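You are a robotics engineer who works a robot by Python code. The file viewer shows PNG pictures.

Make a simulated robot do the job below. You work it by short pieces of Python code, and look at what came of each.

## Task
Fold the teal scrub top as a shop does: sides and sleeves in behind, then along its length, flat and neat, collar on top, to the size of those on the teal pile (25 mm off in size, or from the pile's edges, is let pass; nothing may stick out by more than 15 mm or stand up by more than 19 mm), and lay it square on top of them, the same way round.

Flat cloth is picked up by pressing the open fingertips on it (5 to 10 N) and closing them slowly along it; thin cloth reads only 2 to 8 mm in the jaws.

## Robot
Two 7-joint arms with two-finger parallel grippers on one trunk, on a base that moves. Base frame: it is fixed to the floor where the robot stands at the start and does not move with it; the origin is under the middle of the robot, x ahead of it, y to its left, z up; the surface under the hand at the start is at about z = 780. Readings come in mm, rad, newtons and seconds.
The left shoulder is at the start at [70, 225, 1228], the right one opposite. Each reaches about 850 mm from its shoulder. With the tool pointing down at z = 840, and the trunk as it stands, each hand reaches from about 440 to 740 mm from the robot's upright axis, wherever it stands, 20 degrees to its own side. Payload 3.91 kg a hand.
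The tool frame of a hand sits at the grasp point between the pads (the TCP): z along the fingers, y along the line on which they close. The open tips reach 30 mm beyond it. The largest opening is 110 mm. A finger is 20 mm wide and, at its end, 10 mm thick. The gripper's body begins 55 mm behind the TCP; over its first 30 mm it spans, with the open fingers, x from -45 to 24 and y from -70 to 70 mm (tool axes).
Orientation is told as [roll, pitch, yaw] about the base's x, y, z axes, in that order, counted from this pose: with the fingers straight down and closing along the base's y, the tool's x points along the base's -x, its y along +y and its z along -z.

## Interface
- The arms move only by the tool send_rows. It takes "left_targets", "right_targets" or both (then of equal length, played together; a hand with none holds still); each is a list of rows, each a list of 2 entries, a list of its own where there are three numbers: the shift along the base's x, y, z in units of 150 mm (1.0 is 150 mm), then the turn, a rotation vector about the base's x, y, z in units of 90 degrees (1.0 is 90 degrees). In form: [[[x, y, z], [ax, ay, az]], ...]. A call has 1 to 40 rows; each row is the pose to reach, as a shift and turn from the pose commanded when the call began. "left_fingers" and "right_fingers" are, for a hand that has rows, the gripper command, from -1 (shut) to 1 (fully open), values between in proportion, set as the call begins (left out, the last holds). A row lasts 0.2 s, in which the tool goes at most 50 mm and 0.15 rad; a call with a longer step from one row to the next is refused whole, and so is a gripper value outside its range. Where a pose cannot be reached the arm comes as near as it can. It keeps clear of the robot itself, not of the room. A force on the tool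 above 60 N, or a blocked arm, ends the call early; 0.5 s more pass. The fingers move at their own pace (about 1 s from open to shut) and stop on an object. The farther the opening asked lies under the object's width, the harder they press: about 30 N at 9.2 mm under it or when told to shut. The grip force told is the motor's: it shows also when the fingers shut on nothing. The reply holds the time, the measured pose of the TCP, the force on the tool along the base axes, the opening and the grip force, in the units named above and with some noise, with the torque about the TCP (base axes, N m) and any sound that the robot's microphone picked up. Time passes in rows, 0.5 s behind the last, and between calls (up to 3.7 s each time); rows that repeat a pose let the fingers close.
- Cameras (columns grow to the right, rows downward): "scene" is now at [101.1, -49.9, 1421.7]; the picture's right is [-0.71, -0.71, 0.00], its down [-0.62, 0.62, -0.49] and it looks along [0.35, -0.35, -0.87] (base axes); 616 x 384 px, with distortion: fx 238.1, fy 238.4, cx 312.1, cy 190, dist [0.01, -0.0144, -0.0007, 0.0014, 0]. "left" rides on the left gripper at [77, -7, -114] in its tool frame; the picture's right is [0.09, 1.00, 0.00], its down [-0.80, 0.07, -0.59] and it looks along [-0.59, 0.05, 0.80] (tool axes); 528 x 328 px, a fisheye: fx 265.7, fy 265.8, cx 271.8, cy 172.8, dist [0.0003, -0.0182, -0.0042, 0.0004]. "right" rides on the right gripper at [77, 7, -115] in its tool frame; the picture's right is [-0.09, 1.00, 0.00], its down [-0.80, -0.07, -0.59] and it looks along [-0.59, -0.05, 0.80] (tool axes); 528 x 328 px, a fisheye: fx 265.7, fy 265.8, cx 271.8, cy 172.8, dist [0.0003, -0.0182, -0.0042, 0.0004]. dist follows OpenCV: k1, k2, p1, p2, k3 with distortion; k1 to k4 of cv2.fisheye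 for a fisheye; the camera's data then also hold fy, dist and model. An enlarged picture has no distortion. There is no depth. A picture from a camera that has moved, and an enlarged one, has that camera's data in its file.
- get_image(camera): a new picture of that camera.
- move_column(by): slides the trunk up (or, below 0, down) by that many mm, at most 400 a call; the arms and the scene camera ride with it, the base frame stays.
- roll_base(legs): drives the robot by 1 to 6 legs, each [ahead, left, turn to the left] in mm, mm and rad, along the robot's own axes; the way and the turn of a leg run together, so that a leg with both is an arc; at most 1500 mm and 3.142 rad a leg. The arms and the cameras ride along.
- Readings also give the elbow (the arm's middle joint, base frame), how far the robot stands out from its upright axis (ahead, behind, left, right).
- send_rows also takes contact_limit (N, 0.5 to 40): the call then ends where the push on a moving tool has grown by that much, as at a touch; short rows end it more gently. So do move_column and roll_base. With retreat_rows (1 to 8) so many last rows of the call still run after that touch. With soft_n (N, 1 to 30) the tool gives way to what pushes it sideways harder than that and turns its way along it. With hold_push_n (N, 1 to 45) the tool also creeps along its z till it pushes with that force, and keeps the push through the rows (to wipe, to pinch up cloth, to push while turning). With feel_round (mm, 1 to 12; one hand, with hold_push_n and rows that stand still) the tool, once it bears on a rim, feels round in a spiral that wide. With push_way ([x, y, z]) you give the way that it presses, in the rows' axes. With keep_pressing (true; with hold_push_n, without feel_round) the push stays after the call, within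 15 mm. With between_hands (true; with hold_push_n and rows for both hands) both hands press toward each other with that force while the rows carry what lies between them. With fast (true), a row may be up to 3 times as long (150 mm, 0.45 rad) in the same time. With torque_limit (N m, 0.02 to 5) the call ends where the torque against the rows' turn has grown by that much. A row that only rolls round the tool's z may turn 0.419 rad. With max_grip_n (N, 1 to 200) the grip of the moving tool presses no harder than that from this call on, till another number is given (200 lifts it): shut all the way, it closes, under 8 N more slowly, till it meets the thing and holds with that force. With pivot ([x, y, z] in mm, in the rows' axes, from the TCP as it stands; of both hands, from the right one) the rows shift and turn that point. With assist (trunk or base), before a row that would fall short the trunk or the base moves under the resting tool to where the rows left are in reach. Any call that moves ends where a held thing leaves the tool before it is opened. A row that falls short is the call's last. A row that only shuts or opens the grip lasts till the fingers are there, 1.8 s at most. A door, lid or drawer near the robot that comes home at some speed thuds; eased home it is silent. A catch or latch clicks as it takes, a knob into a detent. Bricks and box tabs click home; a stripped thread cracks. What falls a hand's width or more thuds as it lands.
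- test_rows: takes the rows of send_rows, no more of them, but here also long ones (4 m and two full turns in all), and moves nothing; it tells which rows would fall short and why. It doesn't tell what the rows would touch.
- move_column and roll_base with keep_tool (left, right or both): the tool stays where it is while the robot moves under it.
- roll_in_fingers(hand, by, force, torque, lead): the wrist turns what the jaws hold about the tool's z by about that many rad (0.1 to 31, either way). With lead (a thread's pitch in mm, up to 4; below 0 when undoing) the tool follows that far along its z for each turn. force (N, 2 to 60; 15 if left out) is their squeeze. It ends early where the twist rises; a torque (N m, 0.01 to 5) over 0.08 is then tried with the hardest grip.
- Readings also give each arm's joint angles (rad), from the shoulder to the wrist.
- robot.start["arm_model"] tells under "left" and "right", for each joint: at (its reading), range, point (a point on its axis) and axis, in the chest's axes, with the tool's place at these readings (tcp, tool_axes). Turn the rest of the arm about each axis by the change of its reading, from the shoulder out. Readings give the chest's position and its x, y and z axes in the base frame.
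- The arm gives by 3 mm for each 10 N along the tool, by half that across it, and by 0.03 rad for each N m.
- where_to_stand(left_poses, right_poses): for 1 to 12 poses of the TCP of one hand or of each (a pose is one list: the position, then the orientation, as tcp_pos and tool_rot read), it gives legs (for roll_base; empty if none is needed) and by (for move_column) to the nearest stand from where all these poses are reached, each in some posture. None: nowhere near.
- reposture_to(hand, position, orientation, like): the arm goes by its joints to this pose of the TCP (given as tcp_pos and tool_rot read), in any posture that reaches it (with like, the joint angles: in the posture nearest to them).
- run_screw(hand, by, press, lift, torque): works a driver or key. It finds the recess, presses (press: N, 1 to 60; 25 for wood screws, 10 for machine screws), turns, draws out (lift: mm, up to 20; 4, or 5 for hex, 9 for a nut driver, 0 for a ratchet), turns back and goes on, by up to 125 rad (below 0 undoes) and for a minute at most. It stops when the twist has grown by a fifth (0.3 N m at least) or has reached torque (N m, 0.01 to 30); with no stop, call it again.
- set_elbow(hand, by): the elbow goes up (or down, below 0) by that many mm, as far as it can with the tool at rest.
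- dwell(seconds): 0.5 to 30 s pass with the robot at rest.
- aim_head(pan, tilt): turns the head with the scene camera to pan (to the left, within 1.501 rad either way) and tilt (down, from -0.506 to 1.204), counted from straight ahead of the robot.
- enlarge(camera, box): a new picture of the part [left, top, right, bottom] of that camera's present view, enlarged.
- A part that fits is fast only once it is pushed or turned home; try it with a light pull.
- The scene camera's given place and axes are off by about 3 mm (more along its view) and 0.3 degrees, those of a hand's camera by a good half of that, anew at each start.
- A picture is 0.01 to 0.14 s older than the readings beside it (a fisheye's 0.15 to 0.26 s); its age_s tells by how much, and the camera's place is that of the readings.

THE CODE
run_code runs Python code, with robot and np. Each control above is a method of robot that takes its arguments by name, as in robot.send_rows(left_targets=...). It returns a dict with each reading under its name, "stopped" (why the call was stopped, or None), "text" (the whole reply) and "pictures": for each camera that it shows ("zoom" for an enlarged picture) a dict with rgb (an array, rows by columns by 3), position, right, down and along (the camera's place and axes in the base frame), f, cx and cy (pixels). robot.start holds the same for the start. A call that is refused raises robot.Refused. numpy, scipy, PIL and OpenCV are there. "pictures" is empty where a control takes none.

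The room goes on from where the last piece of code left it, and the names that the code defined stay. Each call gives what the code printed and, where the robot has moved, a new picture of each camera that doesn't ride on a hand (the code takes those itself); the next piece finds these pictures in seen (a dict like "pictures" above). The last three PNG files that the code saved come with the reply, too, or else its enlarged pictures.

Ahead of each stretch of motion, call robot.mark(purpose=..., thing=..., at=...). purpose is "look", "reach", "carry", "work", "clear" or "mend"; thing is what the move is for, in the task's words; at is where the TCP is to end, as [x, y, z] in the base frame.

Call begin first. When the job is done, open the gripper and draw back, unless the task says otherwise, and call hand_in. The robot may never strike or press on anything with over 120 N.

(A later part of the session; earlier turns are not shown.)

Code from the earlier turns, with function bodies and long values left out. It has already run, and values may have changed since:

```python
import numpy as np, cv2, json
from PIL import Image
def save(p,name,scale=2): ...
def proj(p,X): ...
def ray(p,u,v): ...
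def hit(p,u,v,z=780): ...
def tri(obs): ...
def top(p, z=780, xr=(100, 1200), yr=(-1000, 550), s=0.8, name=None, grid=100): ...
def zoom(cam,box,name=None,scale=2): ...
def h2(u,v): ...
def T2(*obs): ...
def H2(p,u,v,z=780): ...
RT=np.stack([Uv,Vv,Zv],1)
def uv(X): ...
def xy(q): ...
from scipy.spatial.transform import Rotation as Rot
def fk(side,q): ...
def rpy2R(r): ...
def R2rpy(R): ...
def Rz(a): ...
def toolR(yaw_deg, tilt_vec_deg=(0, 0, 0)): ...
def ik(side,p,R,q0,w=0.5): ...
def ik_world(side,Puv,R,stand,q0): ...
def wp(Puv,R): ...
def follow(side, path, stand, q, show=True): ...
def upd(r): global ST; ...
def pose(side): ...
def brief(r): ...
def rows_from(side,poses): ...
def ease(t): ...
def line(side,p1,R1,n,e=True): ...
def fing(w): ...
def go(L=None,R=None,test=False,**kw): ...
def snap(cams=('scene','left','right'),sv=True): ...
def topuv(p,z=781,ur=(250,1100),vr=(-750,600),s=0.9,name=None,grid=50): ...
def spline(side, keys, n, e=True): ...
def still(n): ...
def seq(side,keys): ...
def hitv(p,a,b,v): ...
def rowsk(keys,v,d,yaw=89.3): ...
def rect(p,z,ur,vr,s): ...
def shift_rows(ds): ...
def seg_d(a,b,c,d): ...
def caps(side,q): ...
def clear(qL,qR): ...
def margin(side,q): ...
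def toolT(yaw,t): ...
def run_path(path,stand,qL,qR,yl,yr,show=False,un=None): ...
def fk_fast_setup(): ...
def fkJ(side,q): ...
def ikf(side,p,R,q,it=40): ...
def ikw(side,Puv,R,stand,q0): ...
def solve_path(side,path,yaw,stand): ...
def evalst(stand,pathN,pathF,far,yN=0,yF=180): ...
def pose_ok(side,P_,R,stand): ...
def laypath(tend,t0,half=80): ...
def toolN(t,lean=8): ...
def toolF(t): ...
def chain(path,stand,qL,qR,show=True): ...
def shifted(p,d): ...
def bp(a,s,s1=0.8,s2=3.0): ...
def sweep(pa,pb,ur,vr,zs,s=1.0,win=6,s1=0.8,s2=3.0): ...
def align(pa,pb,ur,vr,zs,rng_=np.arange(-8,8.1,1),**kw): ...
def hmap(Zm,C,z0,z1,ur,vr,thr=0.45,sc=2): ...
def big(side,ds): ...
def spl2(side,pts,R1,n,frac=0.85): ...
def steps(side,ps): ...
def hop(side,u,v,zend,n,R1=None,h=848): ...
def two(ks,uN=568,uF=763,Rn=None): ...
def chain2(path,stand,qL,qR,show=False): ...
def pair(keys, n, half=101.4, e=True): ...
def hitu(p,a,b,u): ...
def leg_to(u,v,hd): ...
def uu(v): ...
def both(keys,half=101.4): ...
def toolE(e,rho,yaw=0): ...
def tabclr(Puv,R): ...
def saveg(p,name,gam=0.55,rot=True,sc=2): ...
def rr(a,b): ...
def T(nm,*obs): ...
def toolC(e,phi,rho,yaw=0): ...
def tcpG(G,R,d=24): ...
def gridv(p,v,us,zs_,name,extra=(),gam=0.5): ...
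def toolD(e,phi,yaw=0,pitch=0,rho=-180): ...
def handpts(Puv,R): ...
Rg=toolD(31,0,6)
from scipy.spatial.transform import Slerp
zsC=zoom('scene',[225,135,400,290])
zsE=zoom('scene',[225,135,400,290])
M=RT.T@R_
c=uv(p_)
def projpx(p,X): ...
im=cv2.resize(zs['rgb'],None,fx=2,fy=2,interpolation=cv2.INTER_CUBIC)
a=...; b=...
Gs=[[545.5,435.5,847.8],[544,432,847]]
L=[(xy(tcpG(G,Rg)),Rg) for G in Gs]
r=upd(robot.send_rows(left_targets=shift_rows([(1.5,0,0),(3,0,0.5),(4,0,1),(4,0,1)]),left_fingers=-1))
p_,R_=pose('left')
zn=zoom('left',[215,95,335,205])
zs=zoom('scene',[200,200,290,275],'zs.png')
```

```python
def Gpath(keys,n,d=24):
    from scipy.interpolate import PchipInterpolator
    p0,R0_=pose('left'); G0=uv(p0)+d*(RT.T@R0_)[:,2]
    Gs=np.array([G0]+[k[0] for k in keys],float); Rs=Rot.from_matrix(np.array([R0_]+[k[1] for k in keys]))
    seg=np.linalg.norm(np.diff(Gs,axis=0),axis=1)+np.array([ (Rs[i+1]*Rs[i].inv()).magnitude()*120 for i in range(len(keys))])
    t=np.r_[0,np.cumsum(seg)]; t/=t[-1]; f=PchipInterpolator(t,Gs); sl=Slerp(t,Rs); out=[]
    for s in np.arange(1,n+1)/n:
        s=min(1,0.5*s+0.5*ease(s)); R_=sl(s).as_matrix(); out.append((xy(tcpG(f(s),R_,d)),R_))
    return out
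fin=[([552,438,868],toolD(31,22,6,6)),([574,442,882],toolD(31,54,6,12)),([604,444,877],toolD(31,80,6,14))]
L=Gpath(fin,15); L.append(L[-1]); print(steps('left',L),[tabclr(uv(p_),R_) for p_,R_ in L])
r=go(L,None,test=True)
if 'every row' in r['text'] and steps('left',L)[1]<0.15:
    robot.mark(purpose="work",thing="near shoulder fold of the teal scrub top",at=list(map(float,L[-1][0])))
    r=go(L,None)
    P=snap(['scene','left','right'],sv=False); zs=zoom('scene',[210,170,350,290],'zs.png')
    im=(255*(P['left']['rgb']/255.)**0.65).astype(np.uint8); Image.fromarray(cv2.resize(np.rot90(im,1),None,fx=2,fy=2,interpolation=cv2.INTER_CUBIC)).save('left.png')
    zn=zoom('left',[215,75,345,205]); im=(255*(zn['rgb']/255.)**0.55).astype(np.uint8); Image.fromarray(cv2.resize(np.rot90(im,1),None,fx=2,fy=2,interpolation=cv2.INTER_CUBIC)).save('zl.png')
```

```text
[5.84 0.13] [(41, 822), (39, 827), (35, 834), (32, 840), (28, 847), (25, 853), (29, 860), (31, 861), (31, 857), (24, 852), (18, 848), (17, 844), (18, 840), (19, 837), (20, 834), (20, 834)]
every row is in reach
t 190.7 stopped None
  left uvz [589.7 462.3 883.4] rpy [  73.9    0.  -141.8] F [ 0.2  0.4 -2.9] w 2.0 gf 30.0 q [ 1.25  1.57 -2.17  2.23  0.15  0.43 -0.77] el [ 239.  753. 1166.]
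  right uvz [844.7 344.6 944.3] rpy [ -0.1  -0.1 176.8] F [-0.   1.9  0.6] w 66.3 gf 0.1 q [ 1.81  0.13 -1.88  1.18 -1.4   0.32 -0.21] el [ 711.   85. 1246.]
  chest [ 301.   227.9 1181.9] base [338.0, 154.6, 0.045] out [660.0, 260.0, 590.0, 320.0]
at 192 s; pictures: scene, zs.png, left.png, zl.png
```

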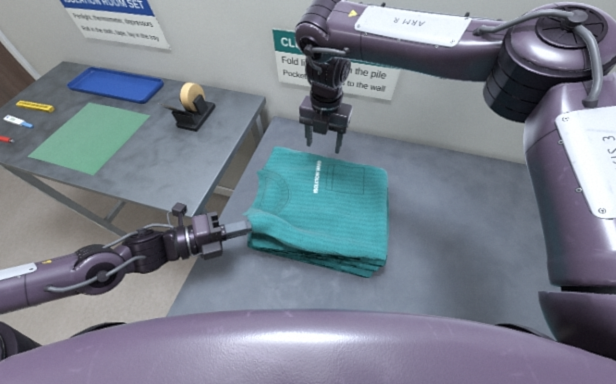

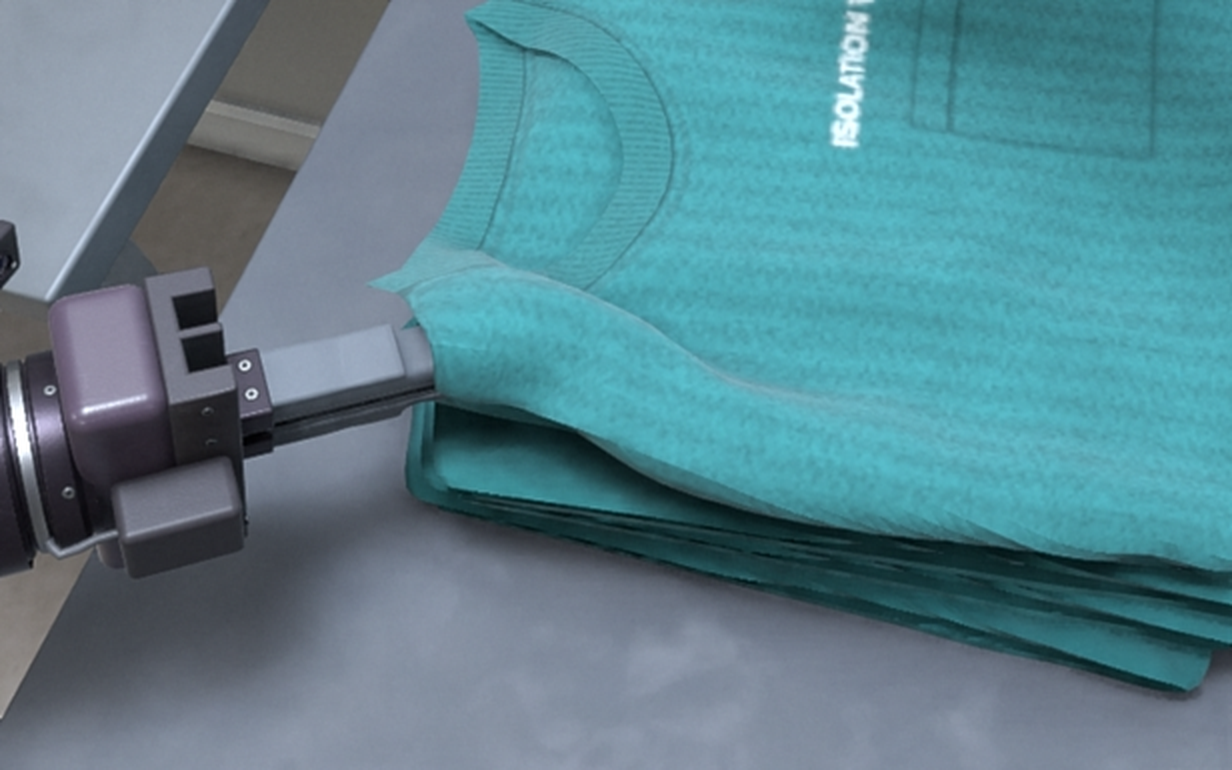

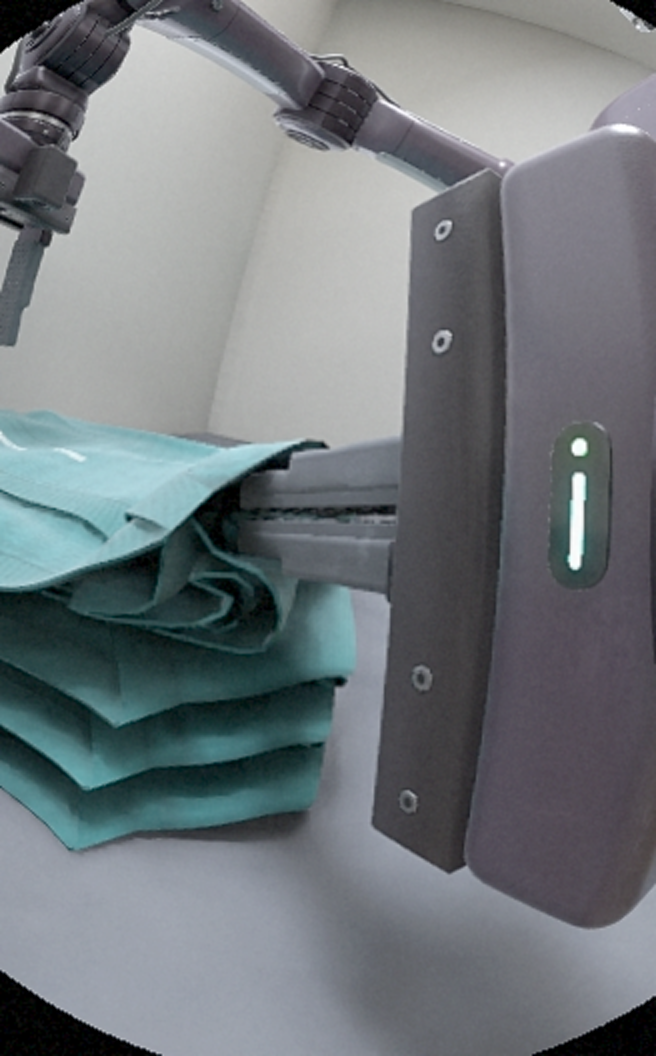

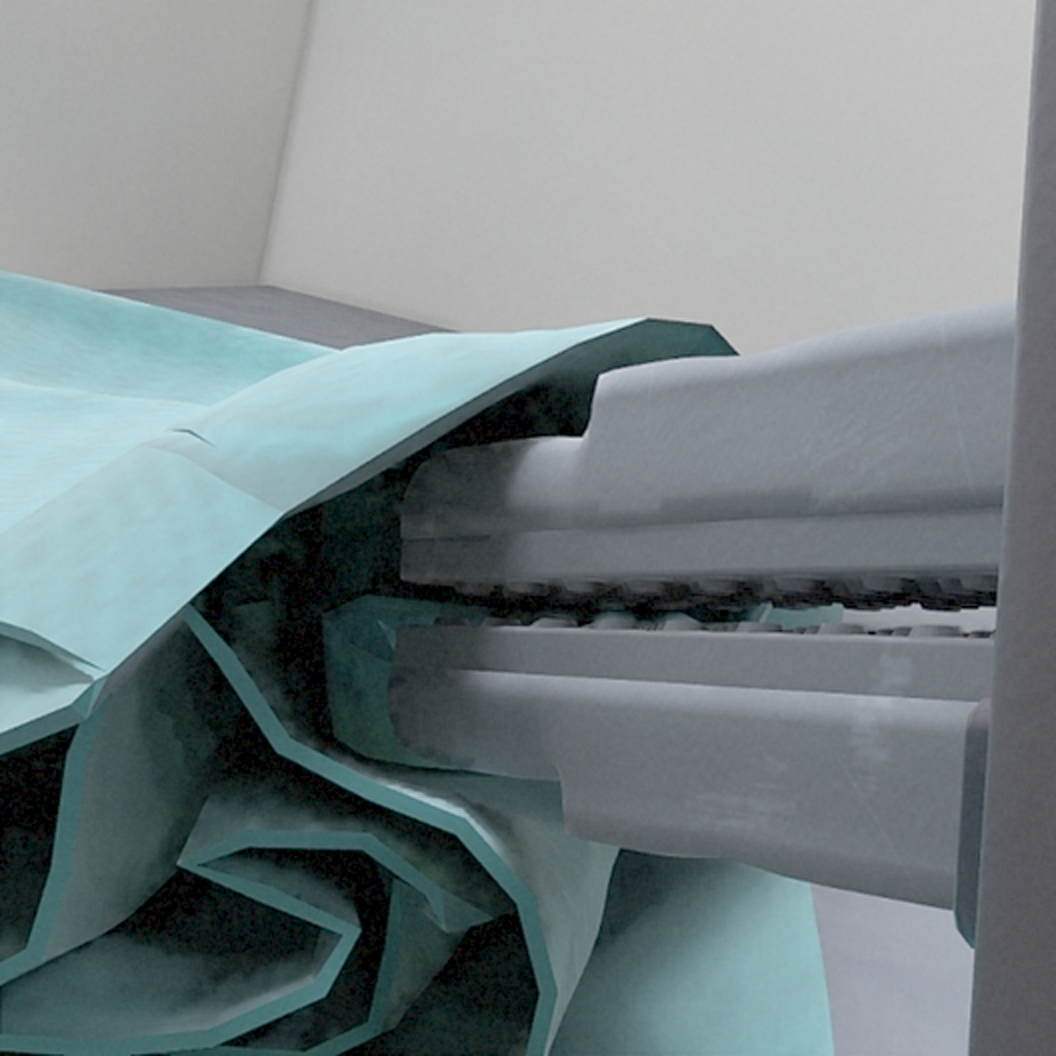

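```python
zsF=zoom('scene',[225,135,400,290])
a=topuv(zsE,855,(520,900),(110,560),1.6); b=topuv(zsF,855,(520,900),(110,560),1.6)
Image.fromarray(np.hstack([a,b])).save('top.png')
def gridv2(p,v,us,zs_,name,k=1,gam=0.5):
    im=(255*(p['rgb']/255.)**gam).astype(np.uint8); im=np.ascontiguousarray(cv2.resize(im,None,fx=2,fy=2,interpolation=cv2.INTER_CUBIC)); H,W=im.shape[:2]
    im=np.ascontiguousarray(np.rot90(im,k))
    def px(X):
        q,ok=proj(p,xy(X)[None]); a,b=q[0]*2+.5
        return {0:(int(a),int(b)),1:(int(b),int(W-1-a)),2:(int(W-1-a),int(H-1-b))}[k]
    for u in us:
        for z in zs_: cv2.circle(im,px([u,v,z]),3,(255,255,0),-1)
        cv2.putText(im,str(u),px([u,v,zs_[-1]+2]),0,0.5,(255,0,0),1)
    for z in zs_: cv2.putText(im,str(z),px([us[0]-1,v,z]),0,0.5,(255,0,0),1)
    Image.fromarray(im).save(name)
zn=zoom('left',[170,40,320,190]); gridv2(zn,460,list(range(560,661,10)),list(range(820,901,10)),'zl.png')
zs=zoom('scene',[230,195,320,275],'zs.png')
```

```text
at 195 s; pictures: top.png, zl.png, zs.png
```

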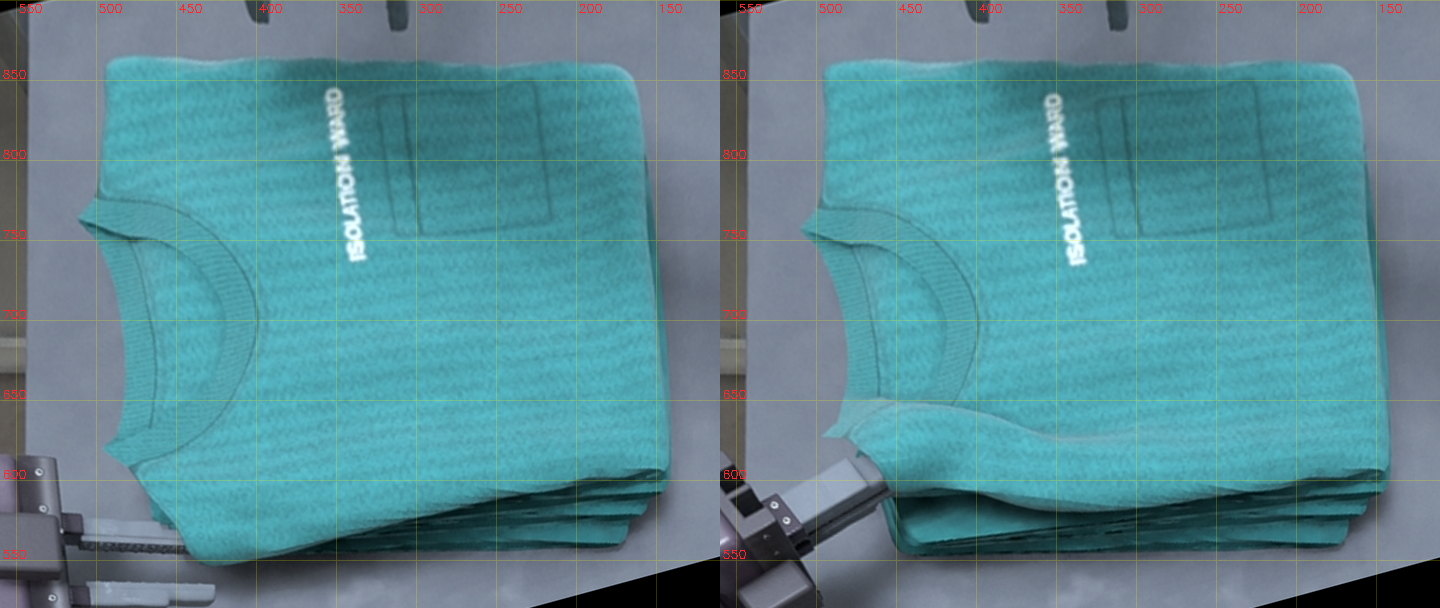

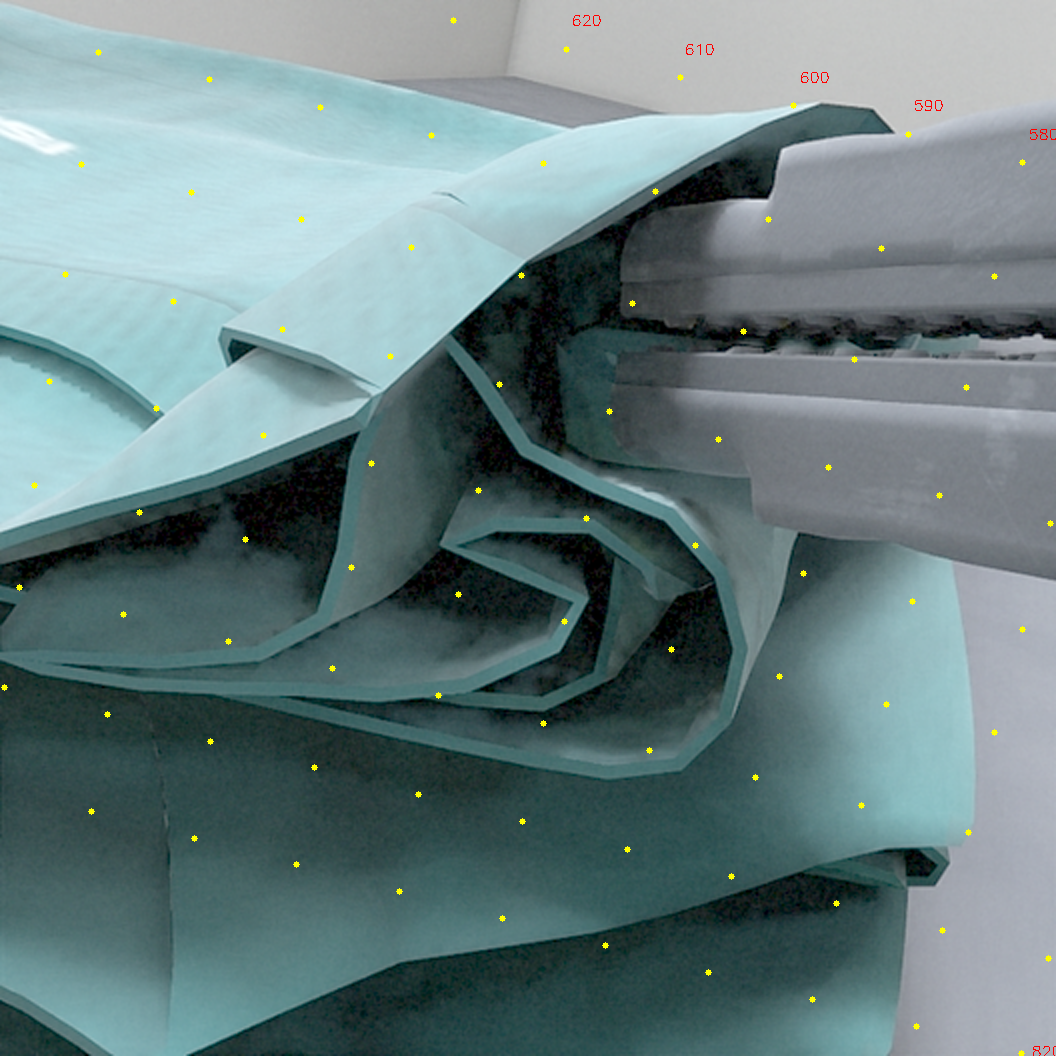

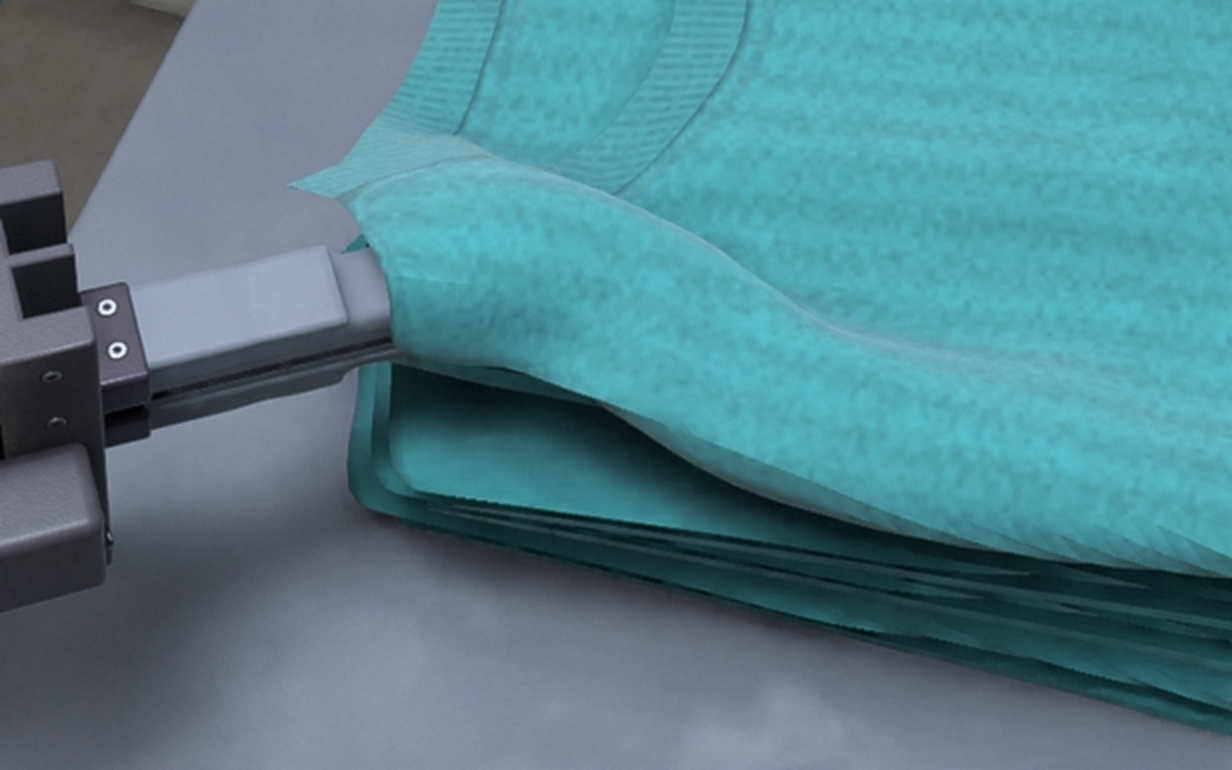

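```python
Rh=toolD(31,80,6,14)
L=Gpath([([597,444.5,874],Rh),([588,445,871],Rh)],10); L.append(L[-1])
R=spl2('right',[[780,352,950],[660,366,948],[600,370,935]],toolR(183),10); R.append(R[-1])
print(steps('left',L),steps('right',R),tabclr(uv(L[-1][0]),Rh))
r=go(L,R,test=True)
if 'every row' in r['text']:
    robot.mark(purpose="work",thing="near shoulder fold of the teal scrub top",at=list(map(float,L[-1][0])))
    r=go(L,R,right_fingers=fing(50))
    P=snap(['scene','left','right'],sv=False); zs=zoom('scene',[210,170,350,290],'zs.png')
    zn=zoom('left',[170,40,320,190]); gridv2(zn,460,list(range(550,661,10)),list(range(820,901,10)),'zl.png'); save(P['right'],'right.png')
```

```text
[2.12 0.  ] [36.83  0.02] (14, 828)
every row is in reach
t 197.9 stopped None
  left uvz [573.4 463.  878. ] rpy [  73.4   -0.1 -141.7] F [ 0.1  0.6 -2.5] w 2.0 gf 29.1 q [ 1.23  1.59 -2.19  2.24  0.15  0.44 -0.82] el [ 232.  751. 1171.]
  right uvz [600.1 369.7 934.7] rpy [   0.1    0.1 -177. ] F [2.  1.2 1.3] w 50.3 gf 0.1 q [ 1.94  0.03 -1.82  1.93 -1.22  0.26  0.54] el [ 694.  110. 1288.]
  chest [ 299.8  227.9 1185. ] base [338.0, 154.6, 0.045] out [430.0, 260.0, 600.0, 280.0]
at 198 s; pictures: scene, zs.png, zl.png, right.png
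```

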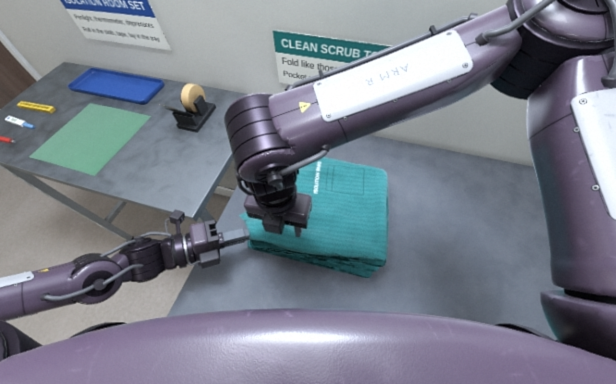

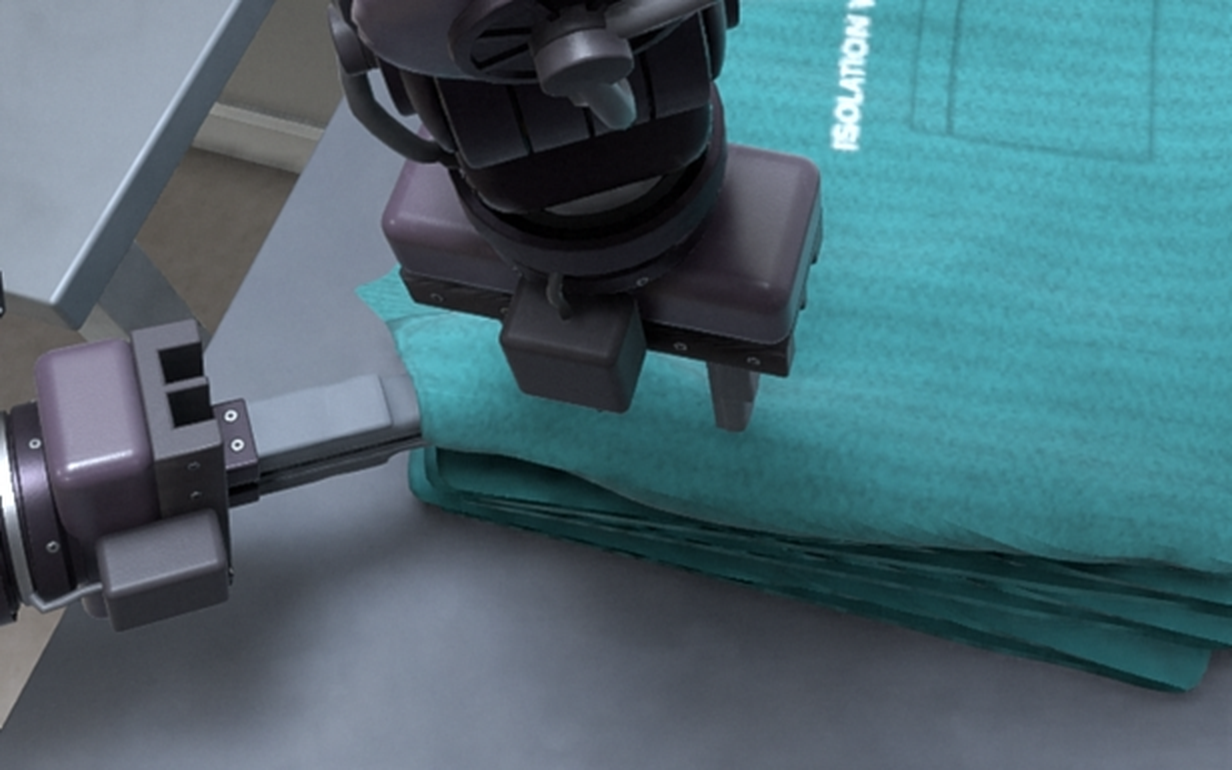

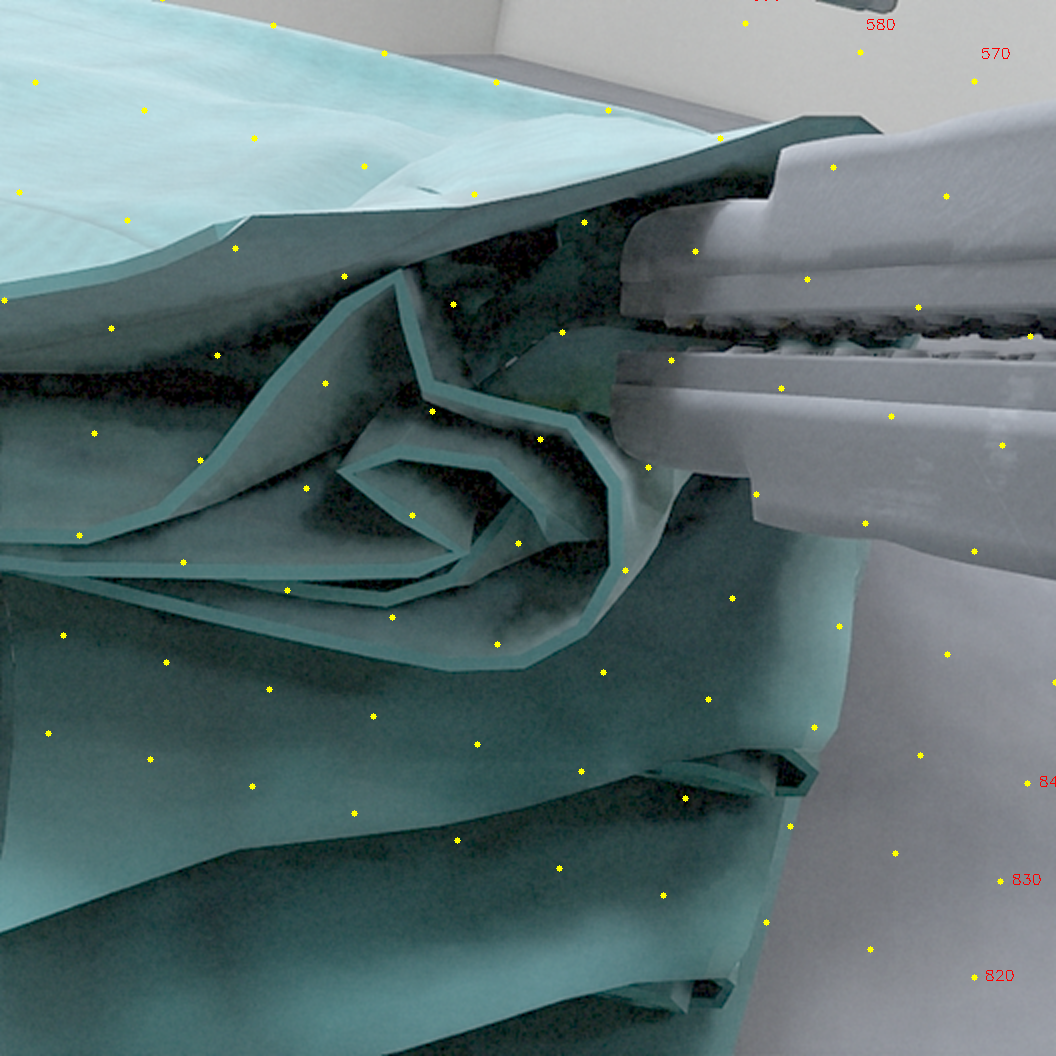

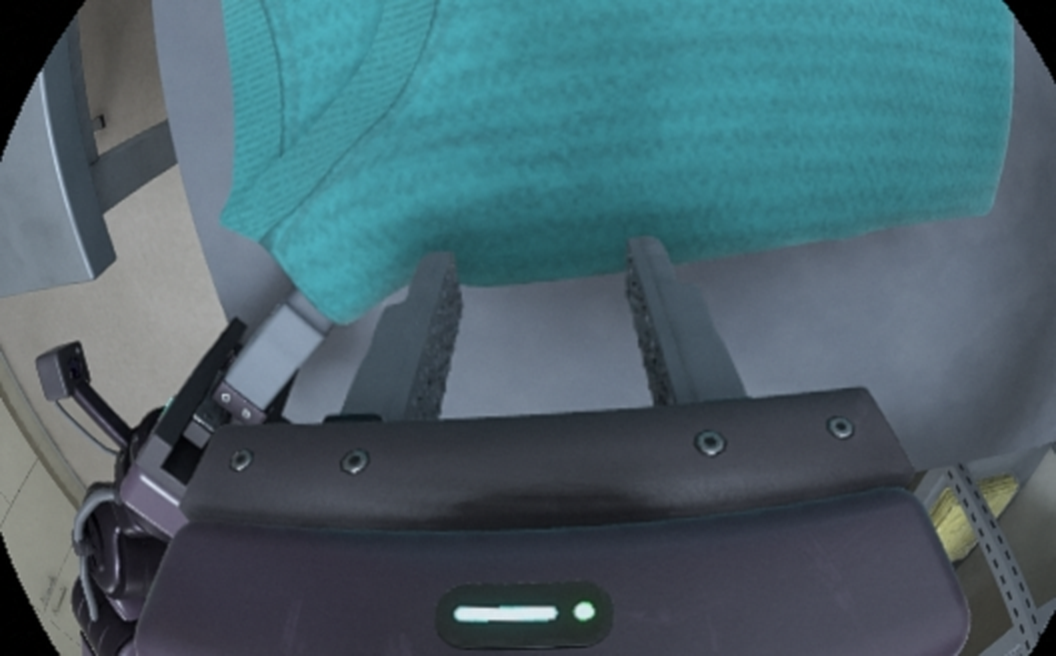

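```python
R3=toolR(183)
robot.mark(purpose="work",thing="near shoulder fold of the teal scrub top",at=list(map(float,xy([594,374,880]))))
R=seq('right',[([597,372,922],R3),([594,374,910],R3)]+[([594,374,z],R3) for z in (901,893,887,882,878,874,870)])
r=go(None,R,test=True)
if 'every row' in r['text']:
    r=go(None,R,contact_limit=11)
    P=snap(['scene','left','right'],sv=False); zs=zoom('scene',[210,170,350,290],'zs.png')
    zn=zoom('left',[170,40,320,190]); gridv2(zn,460,list(range(550,661,10)),list(range(820,901,10)),'zl.png'); save(P['right'],'right.png')
```

```text
every row is in reach
t 201.3 stopped stopped in row 9 (right hand): the force on the tool changed by as much as was asked; the commanded pose now lies on the row's line, as far along as the tool got
  left uvz [573.2 462.1 877. ] rpy [  72.9   -0.1 -141.8] F [-0.3 -0.1 -4.1] w 2.1 gf 29.7 q [ 1.23  1.59 -2.19  2.24  0.14  0.43 -0.82] el [ 232.  751. 1171.]
  right uvz [593.4 374.9 880.6] rpy [  -0.6    0.2 -176.8] F [0.1 0.3 5.1] w 50.1 gf 0.0 q [ 1.83 -0.02 -1.91  1.89 -1.16  0.13  0.53] el [ 698.  126. 1255.]
  chest [ 299.5  227.7 1185. ] base [338.0, 154.6, 0.045] out [430.0, 260.0, 600.0, 280.0]
at 201 s; pictures: scene, zs.png, zl.png, right.png
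```

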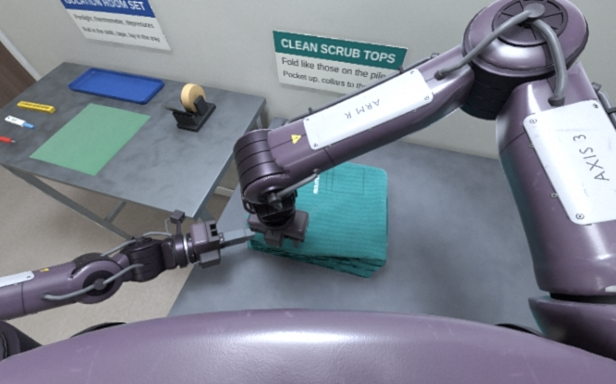

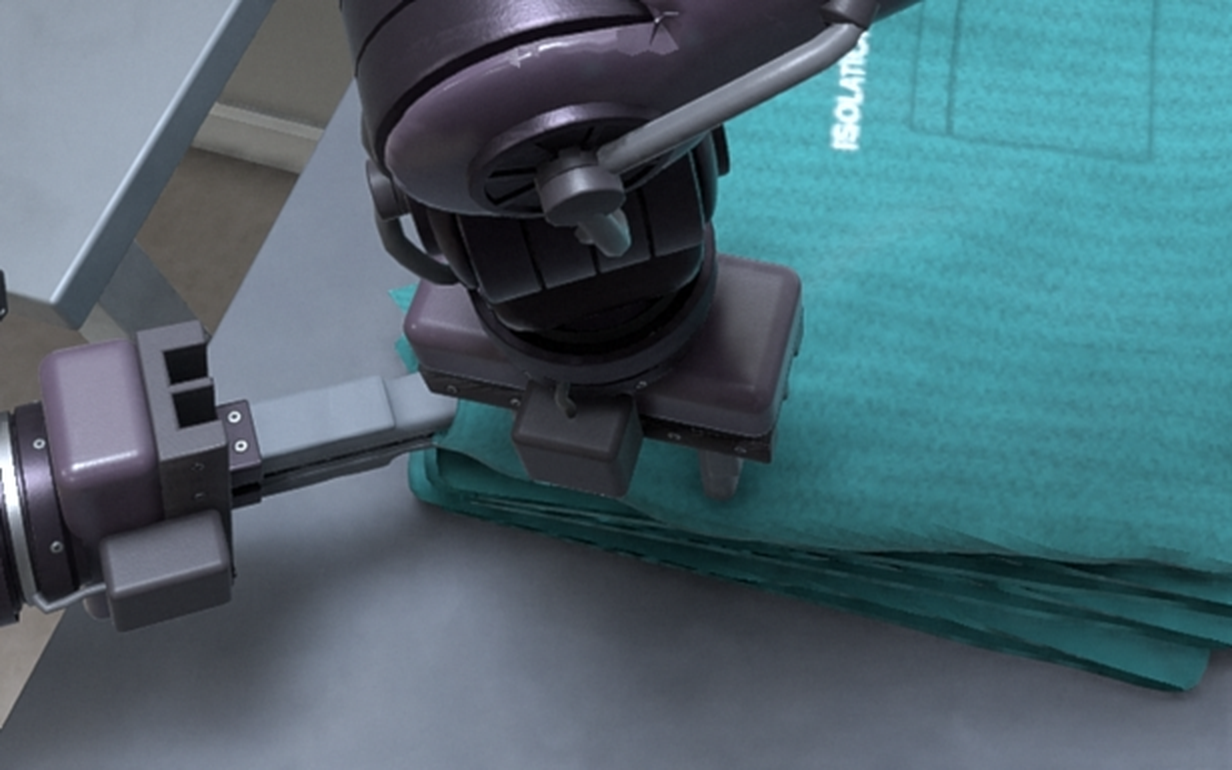

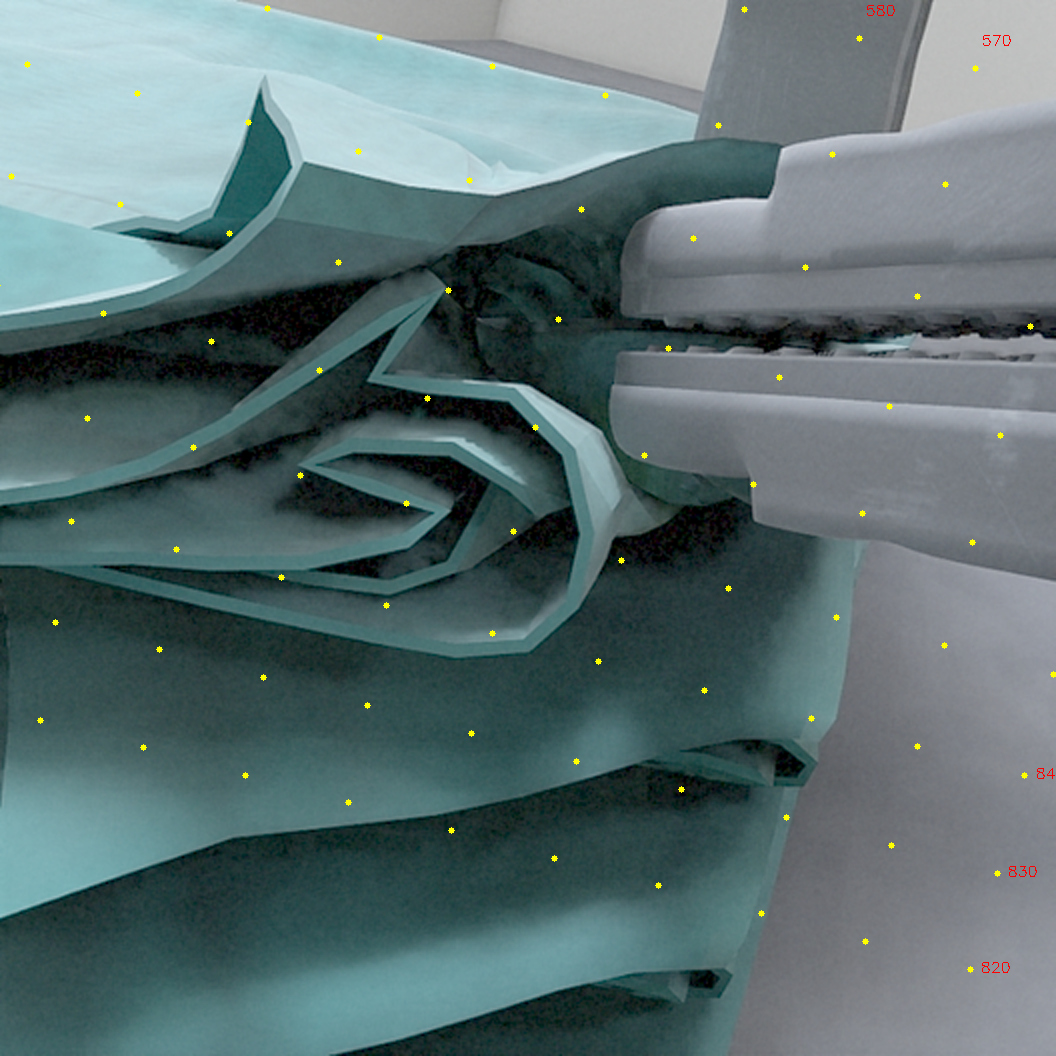

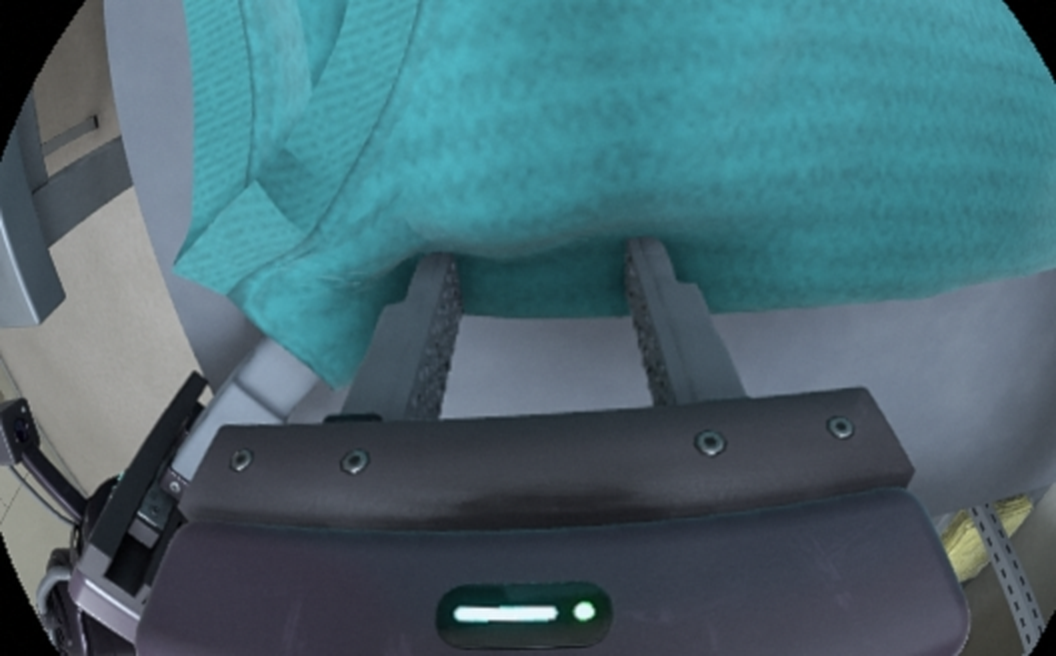

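```python
Rh=pose('left')[1]; G0=uv(pose('left')[0])+24*(RT.T@Rh)[:,2]
ds=[(0,0,0),(0,0.5,0),(-1,5,1),(-3,14,3),(-8,28,7),(-13,42,12),(-16,50,16)]
L=[(xy(tcpG(G0+np.array(d),Rh)),Rh) for d in ds]; print([tabclr(uv(p_),R_) for p_,R_ in L])
robot.mark(purpose="clear",thing="near shoulder fold of the teal scrub top",at=list(map(float,L[-1][0])))
if min(tabclr(uv(p_),R_)[0] for p_,R_ in L)>=10:
    r=go(L,None,left_fingers=fing(12))
    P=snap(['scene','left','right'],sv=False); zs=zoom('scene',[210,170,350,290],'zs.png')
    zn=zoom('left',[170,60,320,210]); gridv2(zn,460,list(range(550,661,10)),list(range(820,901,10)),'zl.png'); save(P['right'],'right.png')
```

```text
[(14, 828), (14, 828), (15, 829), (17, 831), (22, 835), (28, 840), (32, 844)]
t 203.4 stopped None
  left uvz [556.9 512.9 892.6] rpy [  72.9   -0.1 -141.8] F [-0.5 -1.6 -4.7] w 12.1 gf 0.1 q [ 1.23  1.77 -2.1   2.22  0.    0.6  -0.82] el [ 186.  736. 1189.]
  right uvz [593.3 374.9 880. ] rpy [  -0.4    0.2 -176.8] F [0.5 1.6 3.5] w 50.2 gf 0.0 q [ 1.83 -0.02 -1.92  1.89 -1.16  0.13  0.53] el [ 698.  127. 1255.]
  chest [ 299.2  228.  1185. ] base [338.0, 154.6, 0.045] out [430.0, 260.0, 590.0, 280.0]
at 203 s; pictures: scene, zs.png, zl.png, right.png
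```

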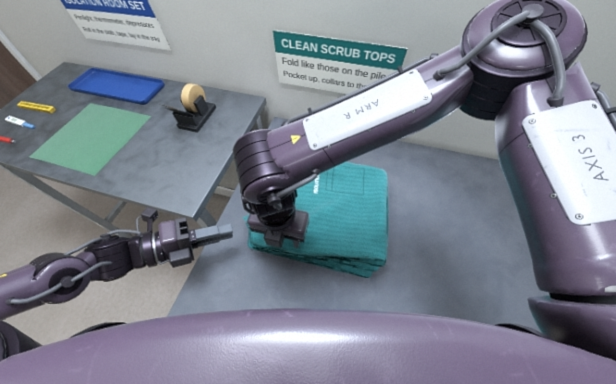

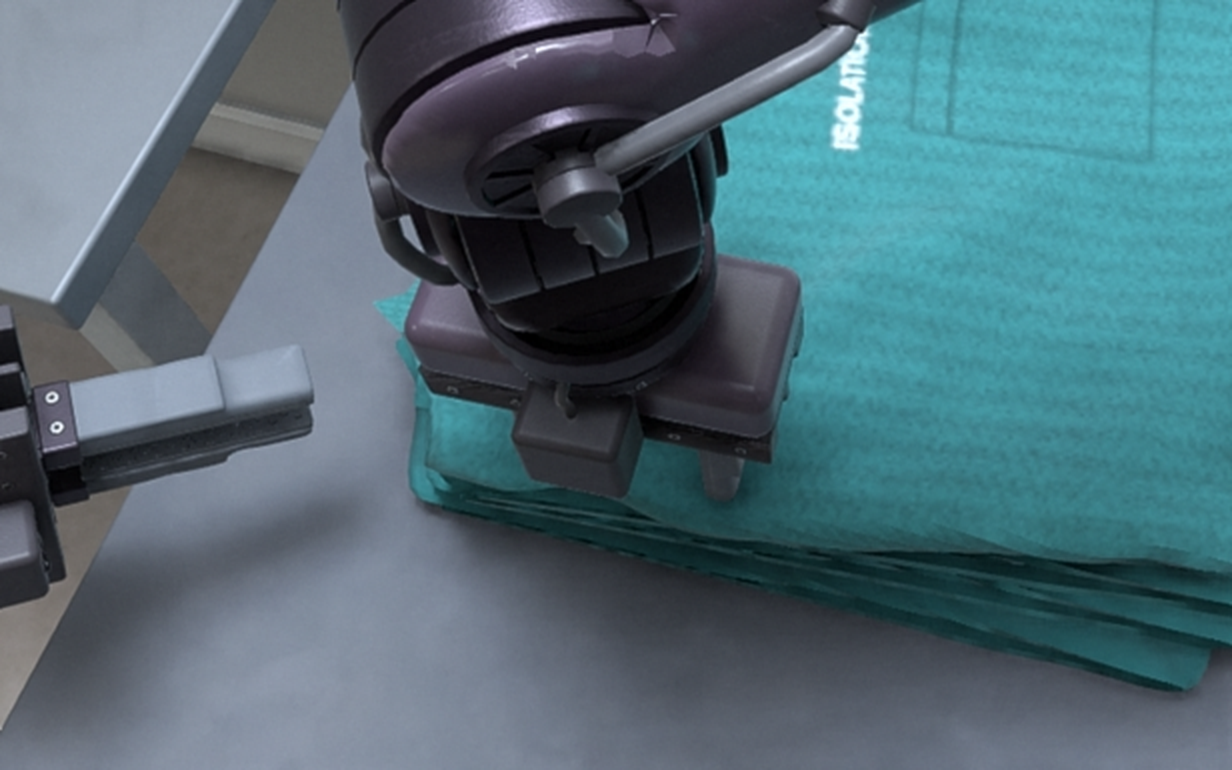

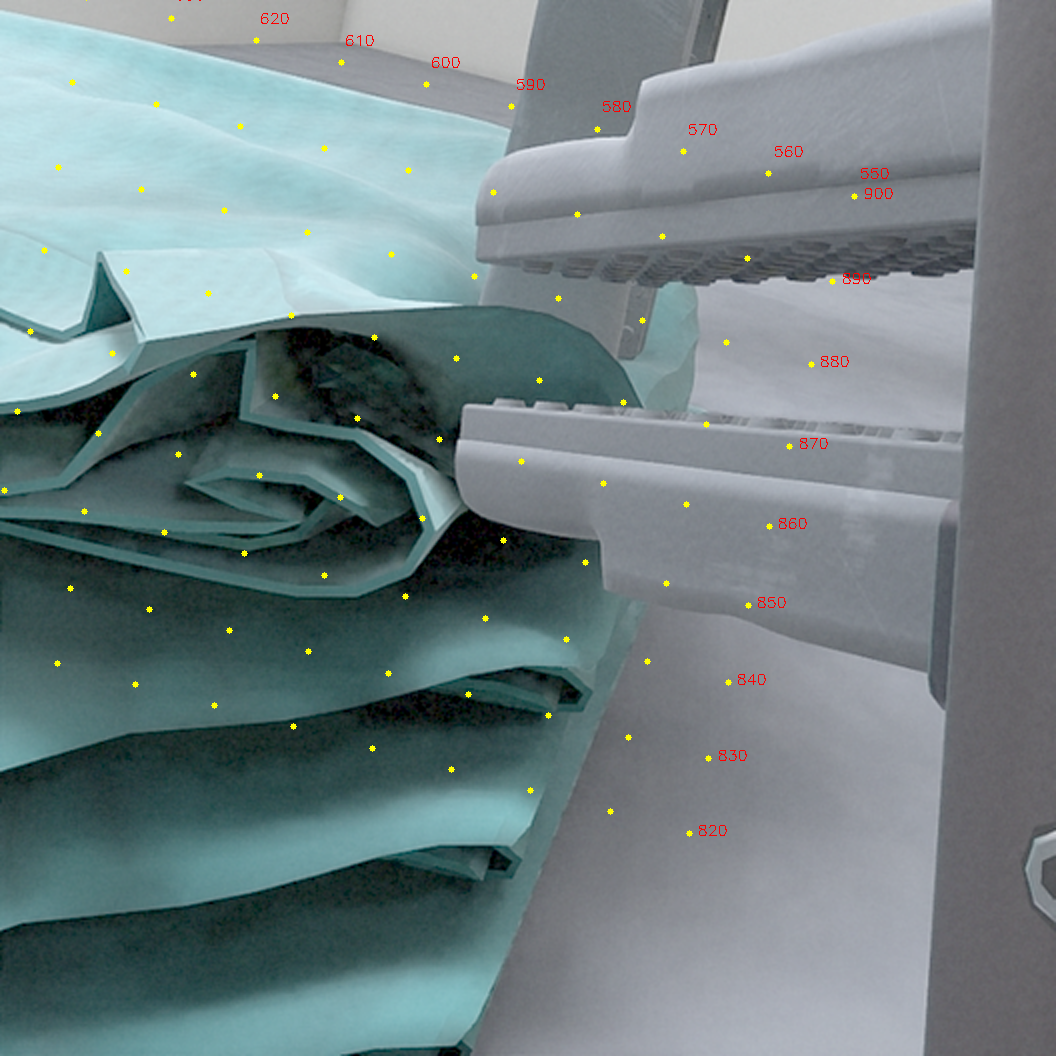

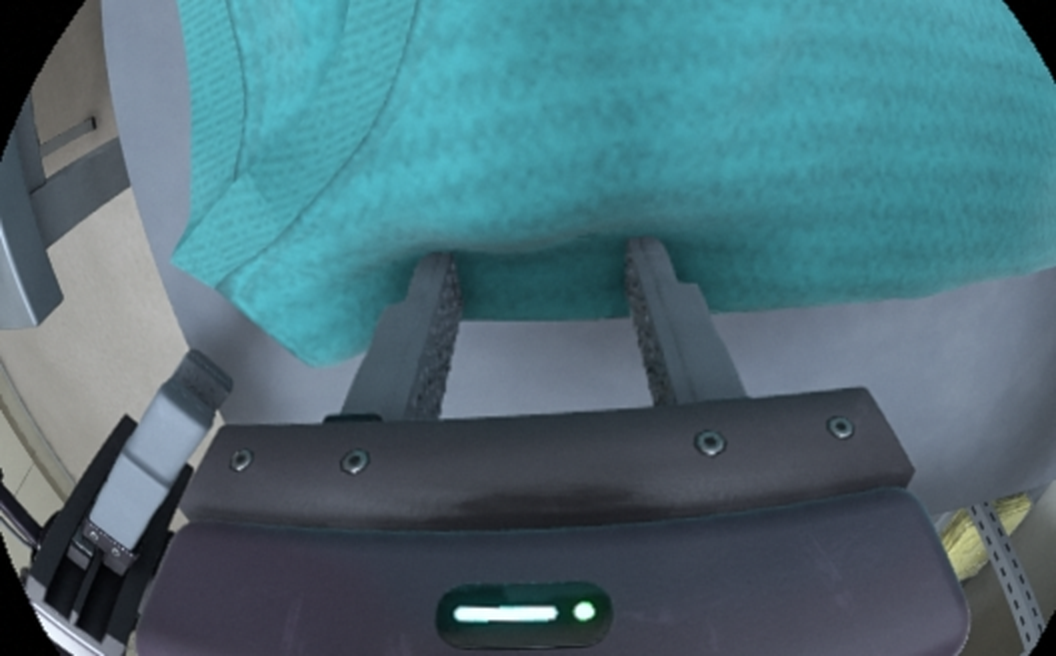

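```python
R4=toolR(100)
R=spl2('right',[[593,376,905],[596,395,922],[601,435,924],[602,443,912]],R4,16,frac=0.95)
print(steps('right',R)); r=go(None,R,test=True)
if 'every row' in r['text'] and steps('right',R)[1]<0.15:
    robot.mark(purpose="work",thing="near shoulder fold of the teal scrub top",at=list(map(float,xy([602,443,882]))))
    r=go(None,R,right_fingers=fing(18))
    P=snap(['scene','left','right'],sv=False); zs=zoom('scene',[210,170,350,290],'zs.png')
    zn=zoom('left',[170,60,320,210]); gridv2(zn,460,list(range(550,661,10)),list(range(820,901,10)),'zl.png'); save(P['right'],'right.png')
```

```text
[11.01  0.12]
every row is in reach
t 207.2 stopped None
  left uvz [557.3 512.6 892.8] rpy [  72.9   -0.1 -141.8] F [-2.  -0.6 -3.6] w 12.1 gf 0.0 q [ 1.18  1.76 -2.06  2.22  0.02  0.6  -0.82] el [ 189.  737. 1192.]
  right uvz [602.9 442.5 911.1] rpy [ 0.3 -0.2 99.7] F [1.6 1.1 0.7] w 18.3 gf 0.1 q [ 1.84 -0.18 -1.84  1.61 -1.24  0.26  1.9 ] el [ 676.  171. 1259.]
  chest [ 299.6  228.3 1185.2] base [338.0, 154.6, 0.045] out [420.0, 260.0, 590.0, 290.0]
at 207 s; pictures: scene, zs.png, zl.png, right.png
```

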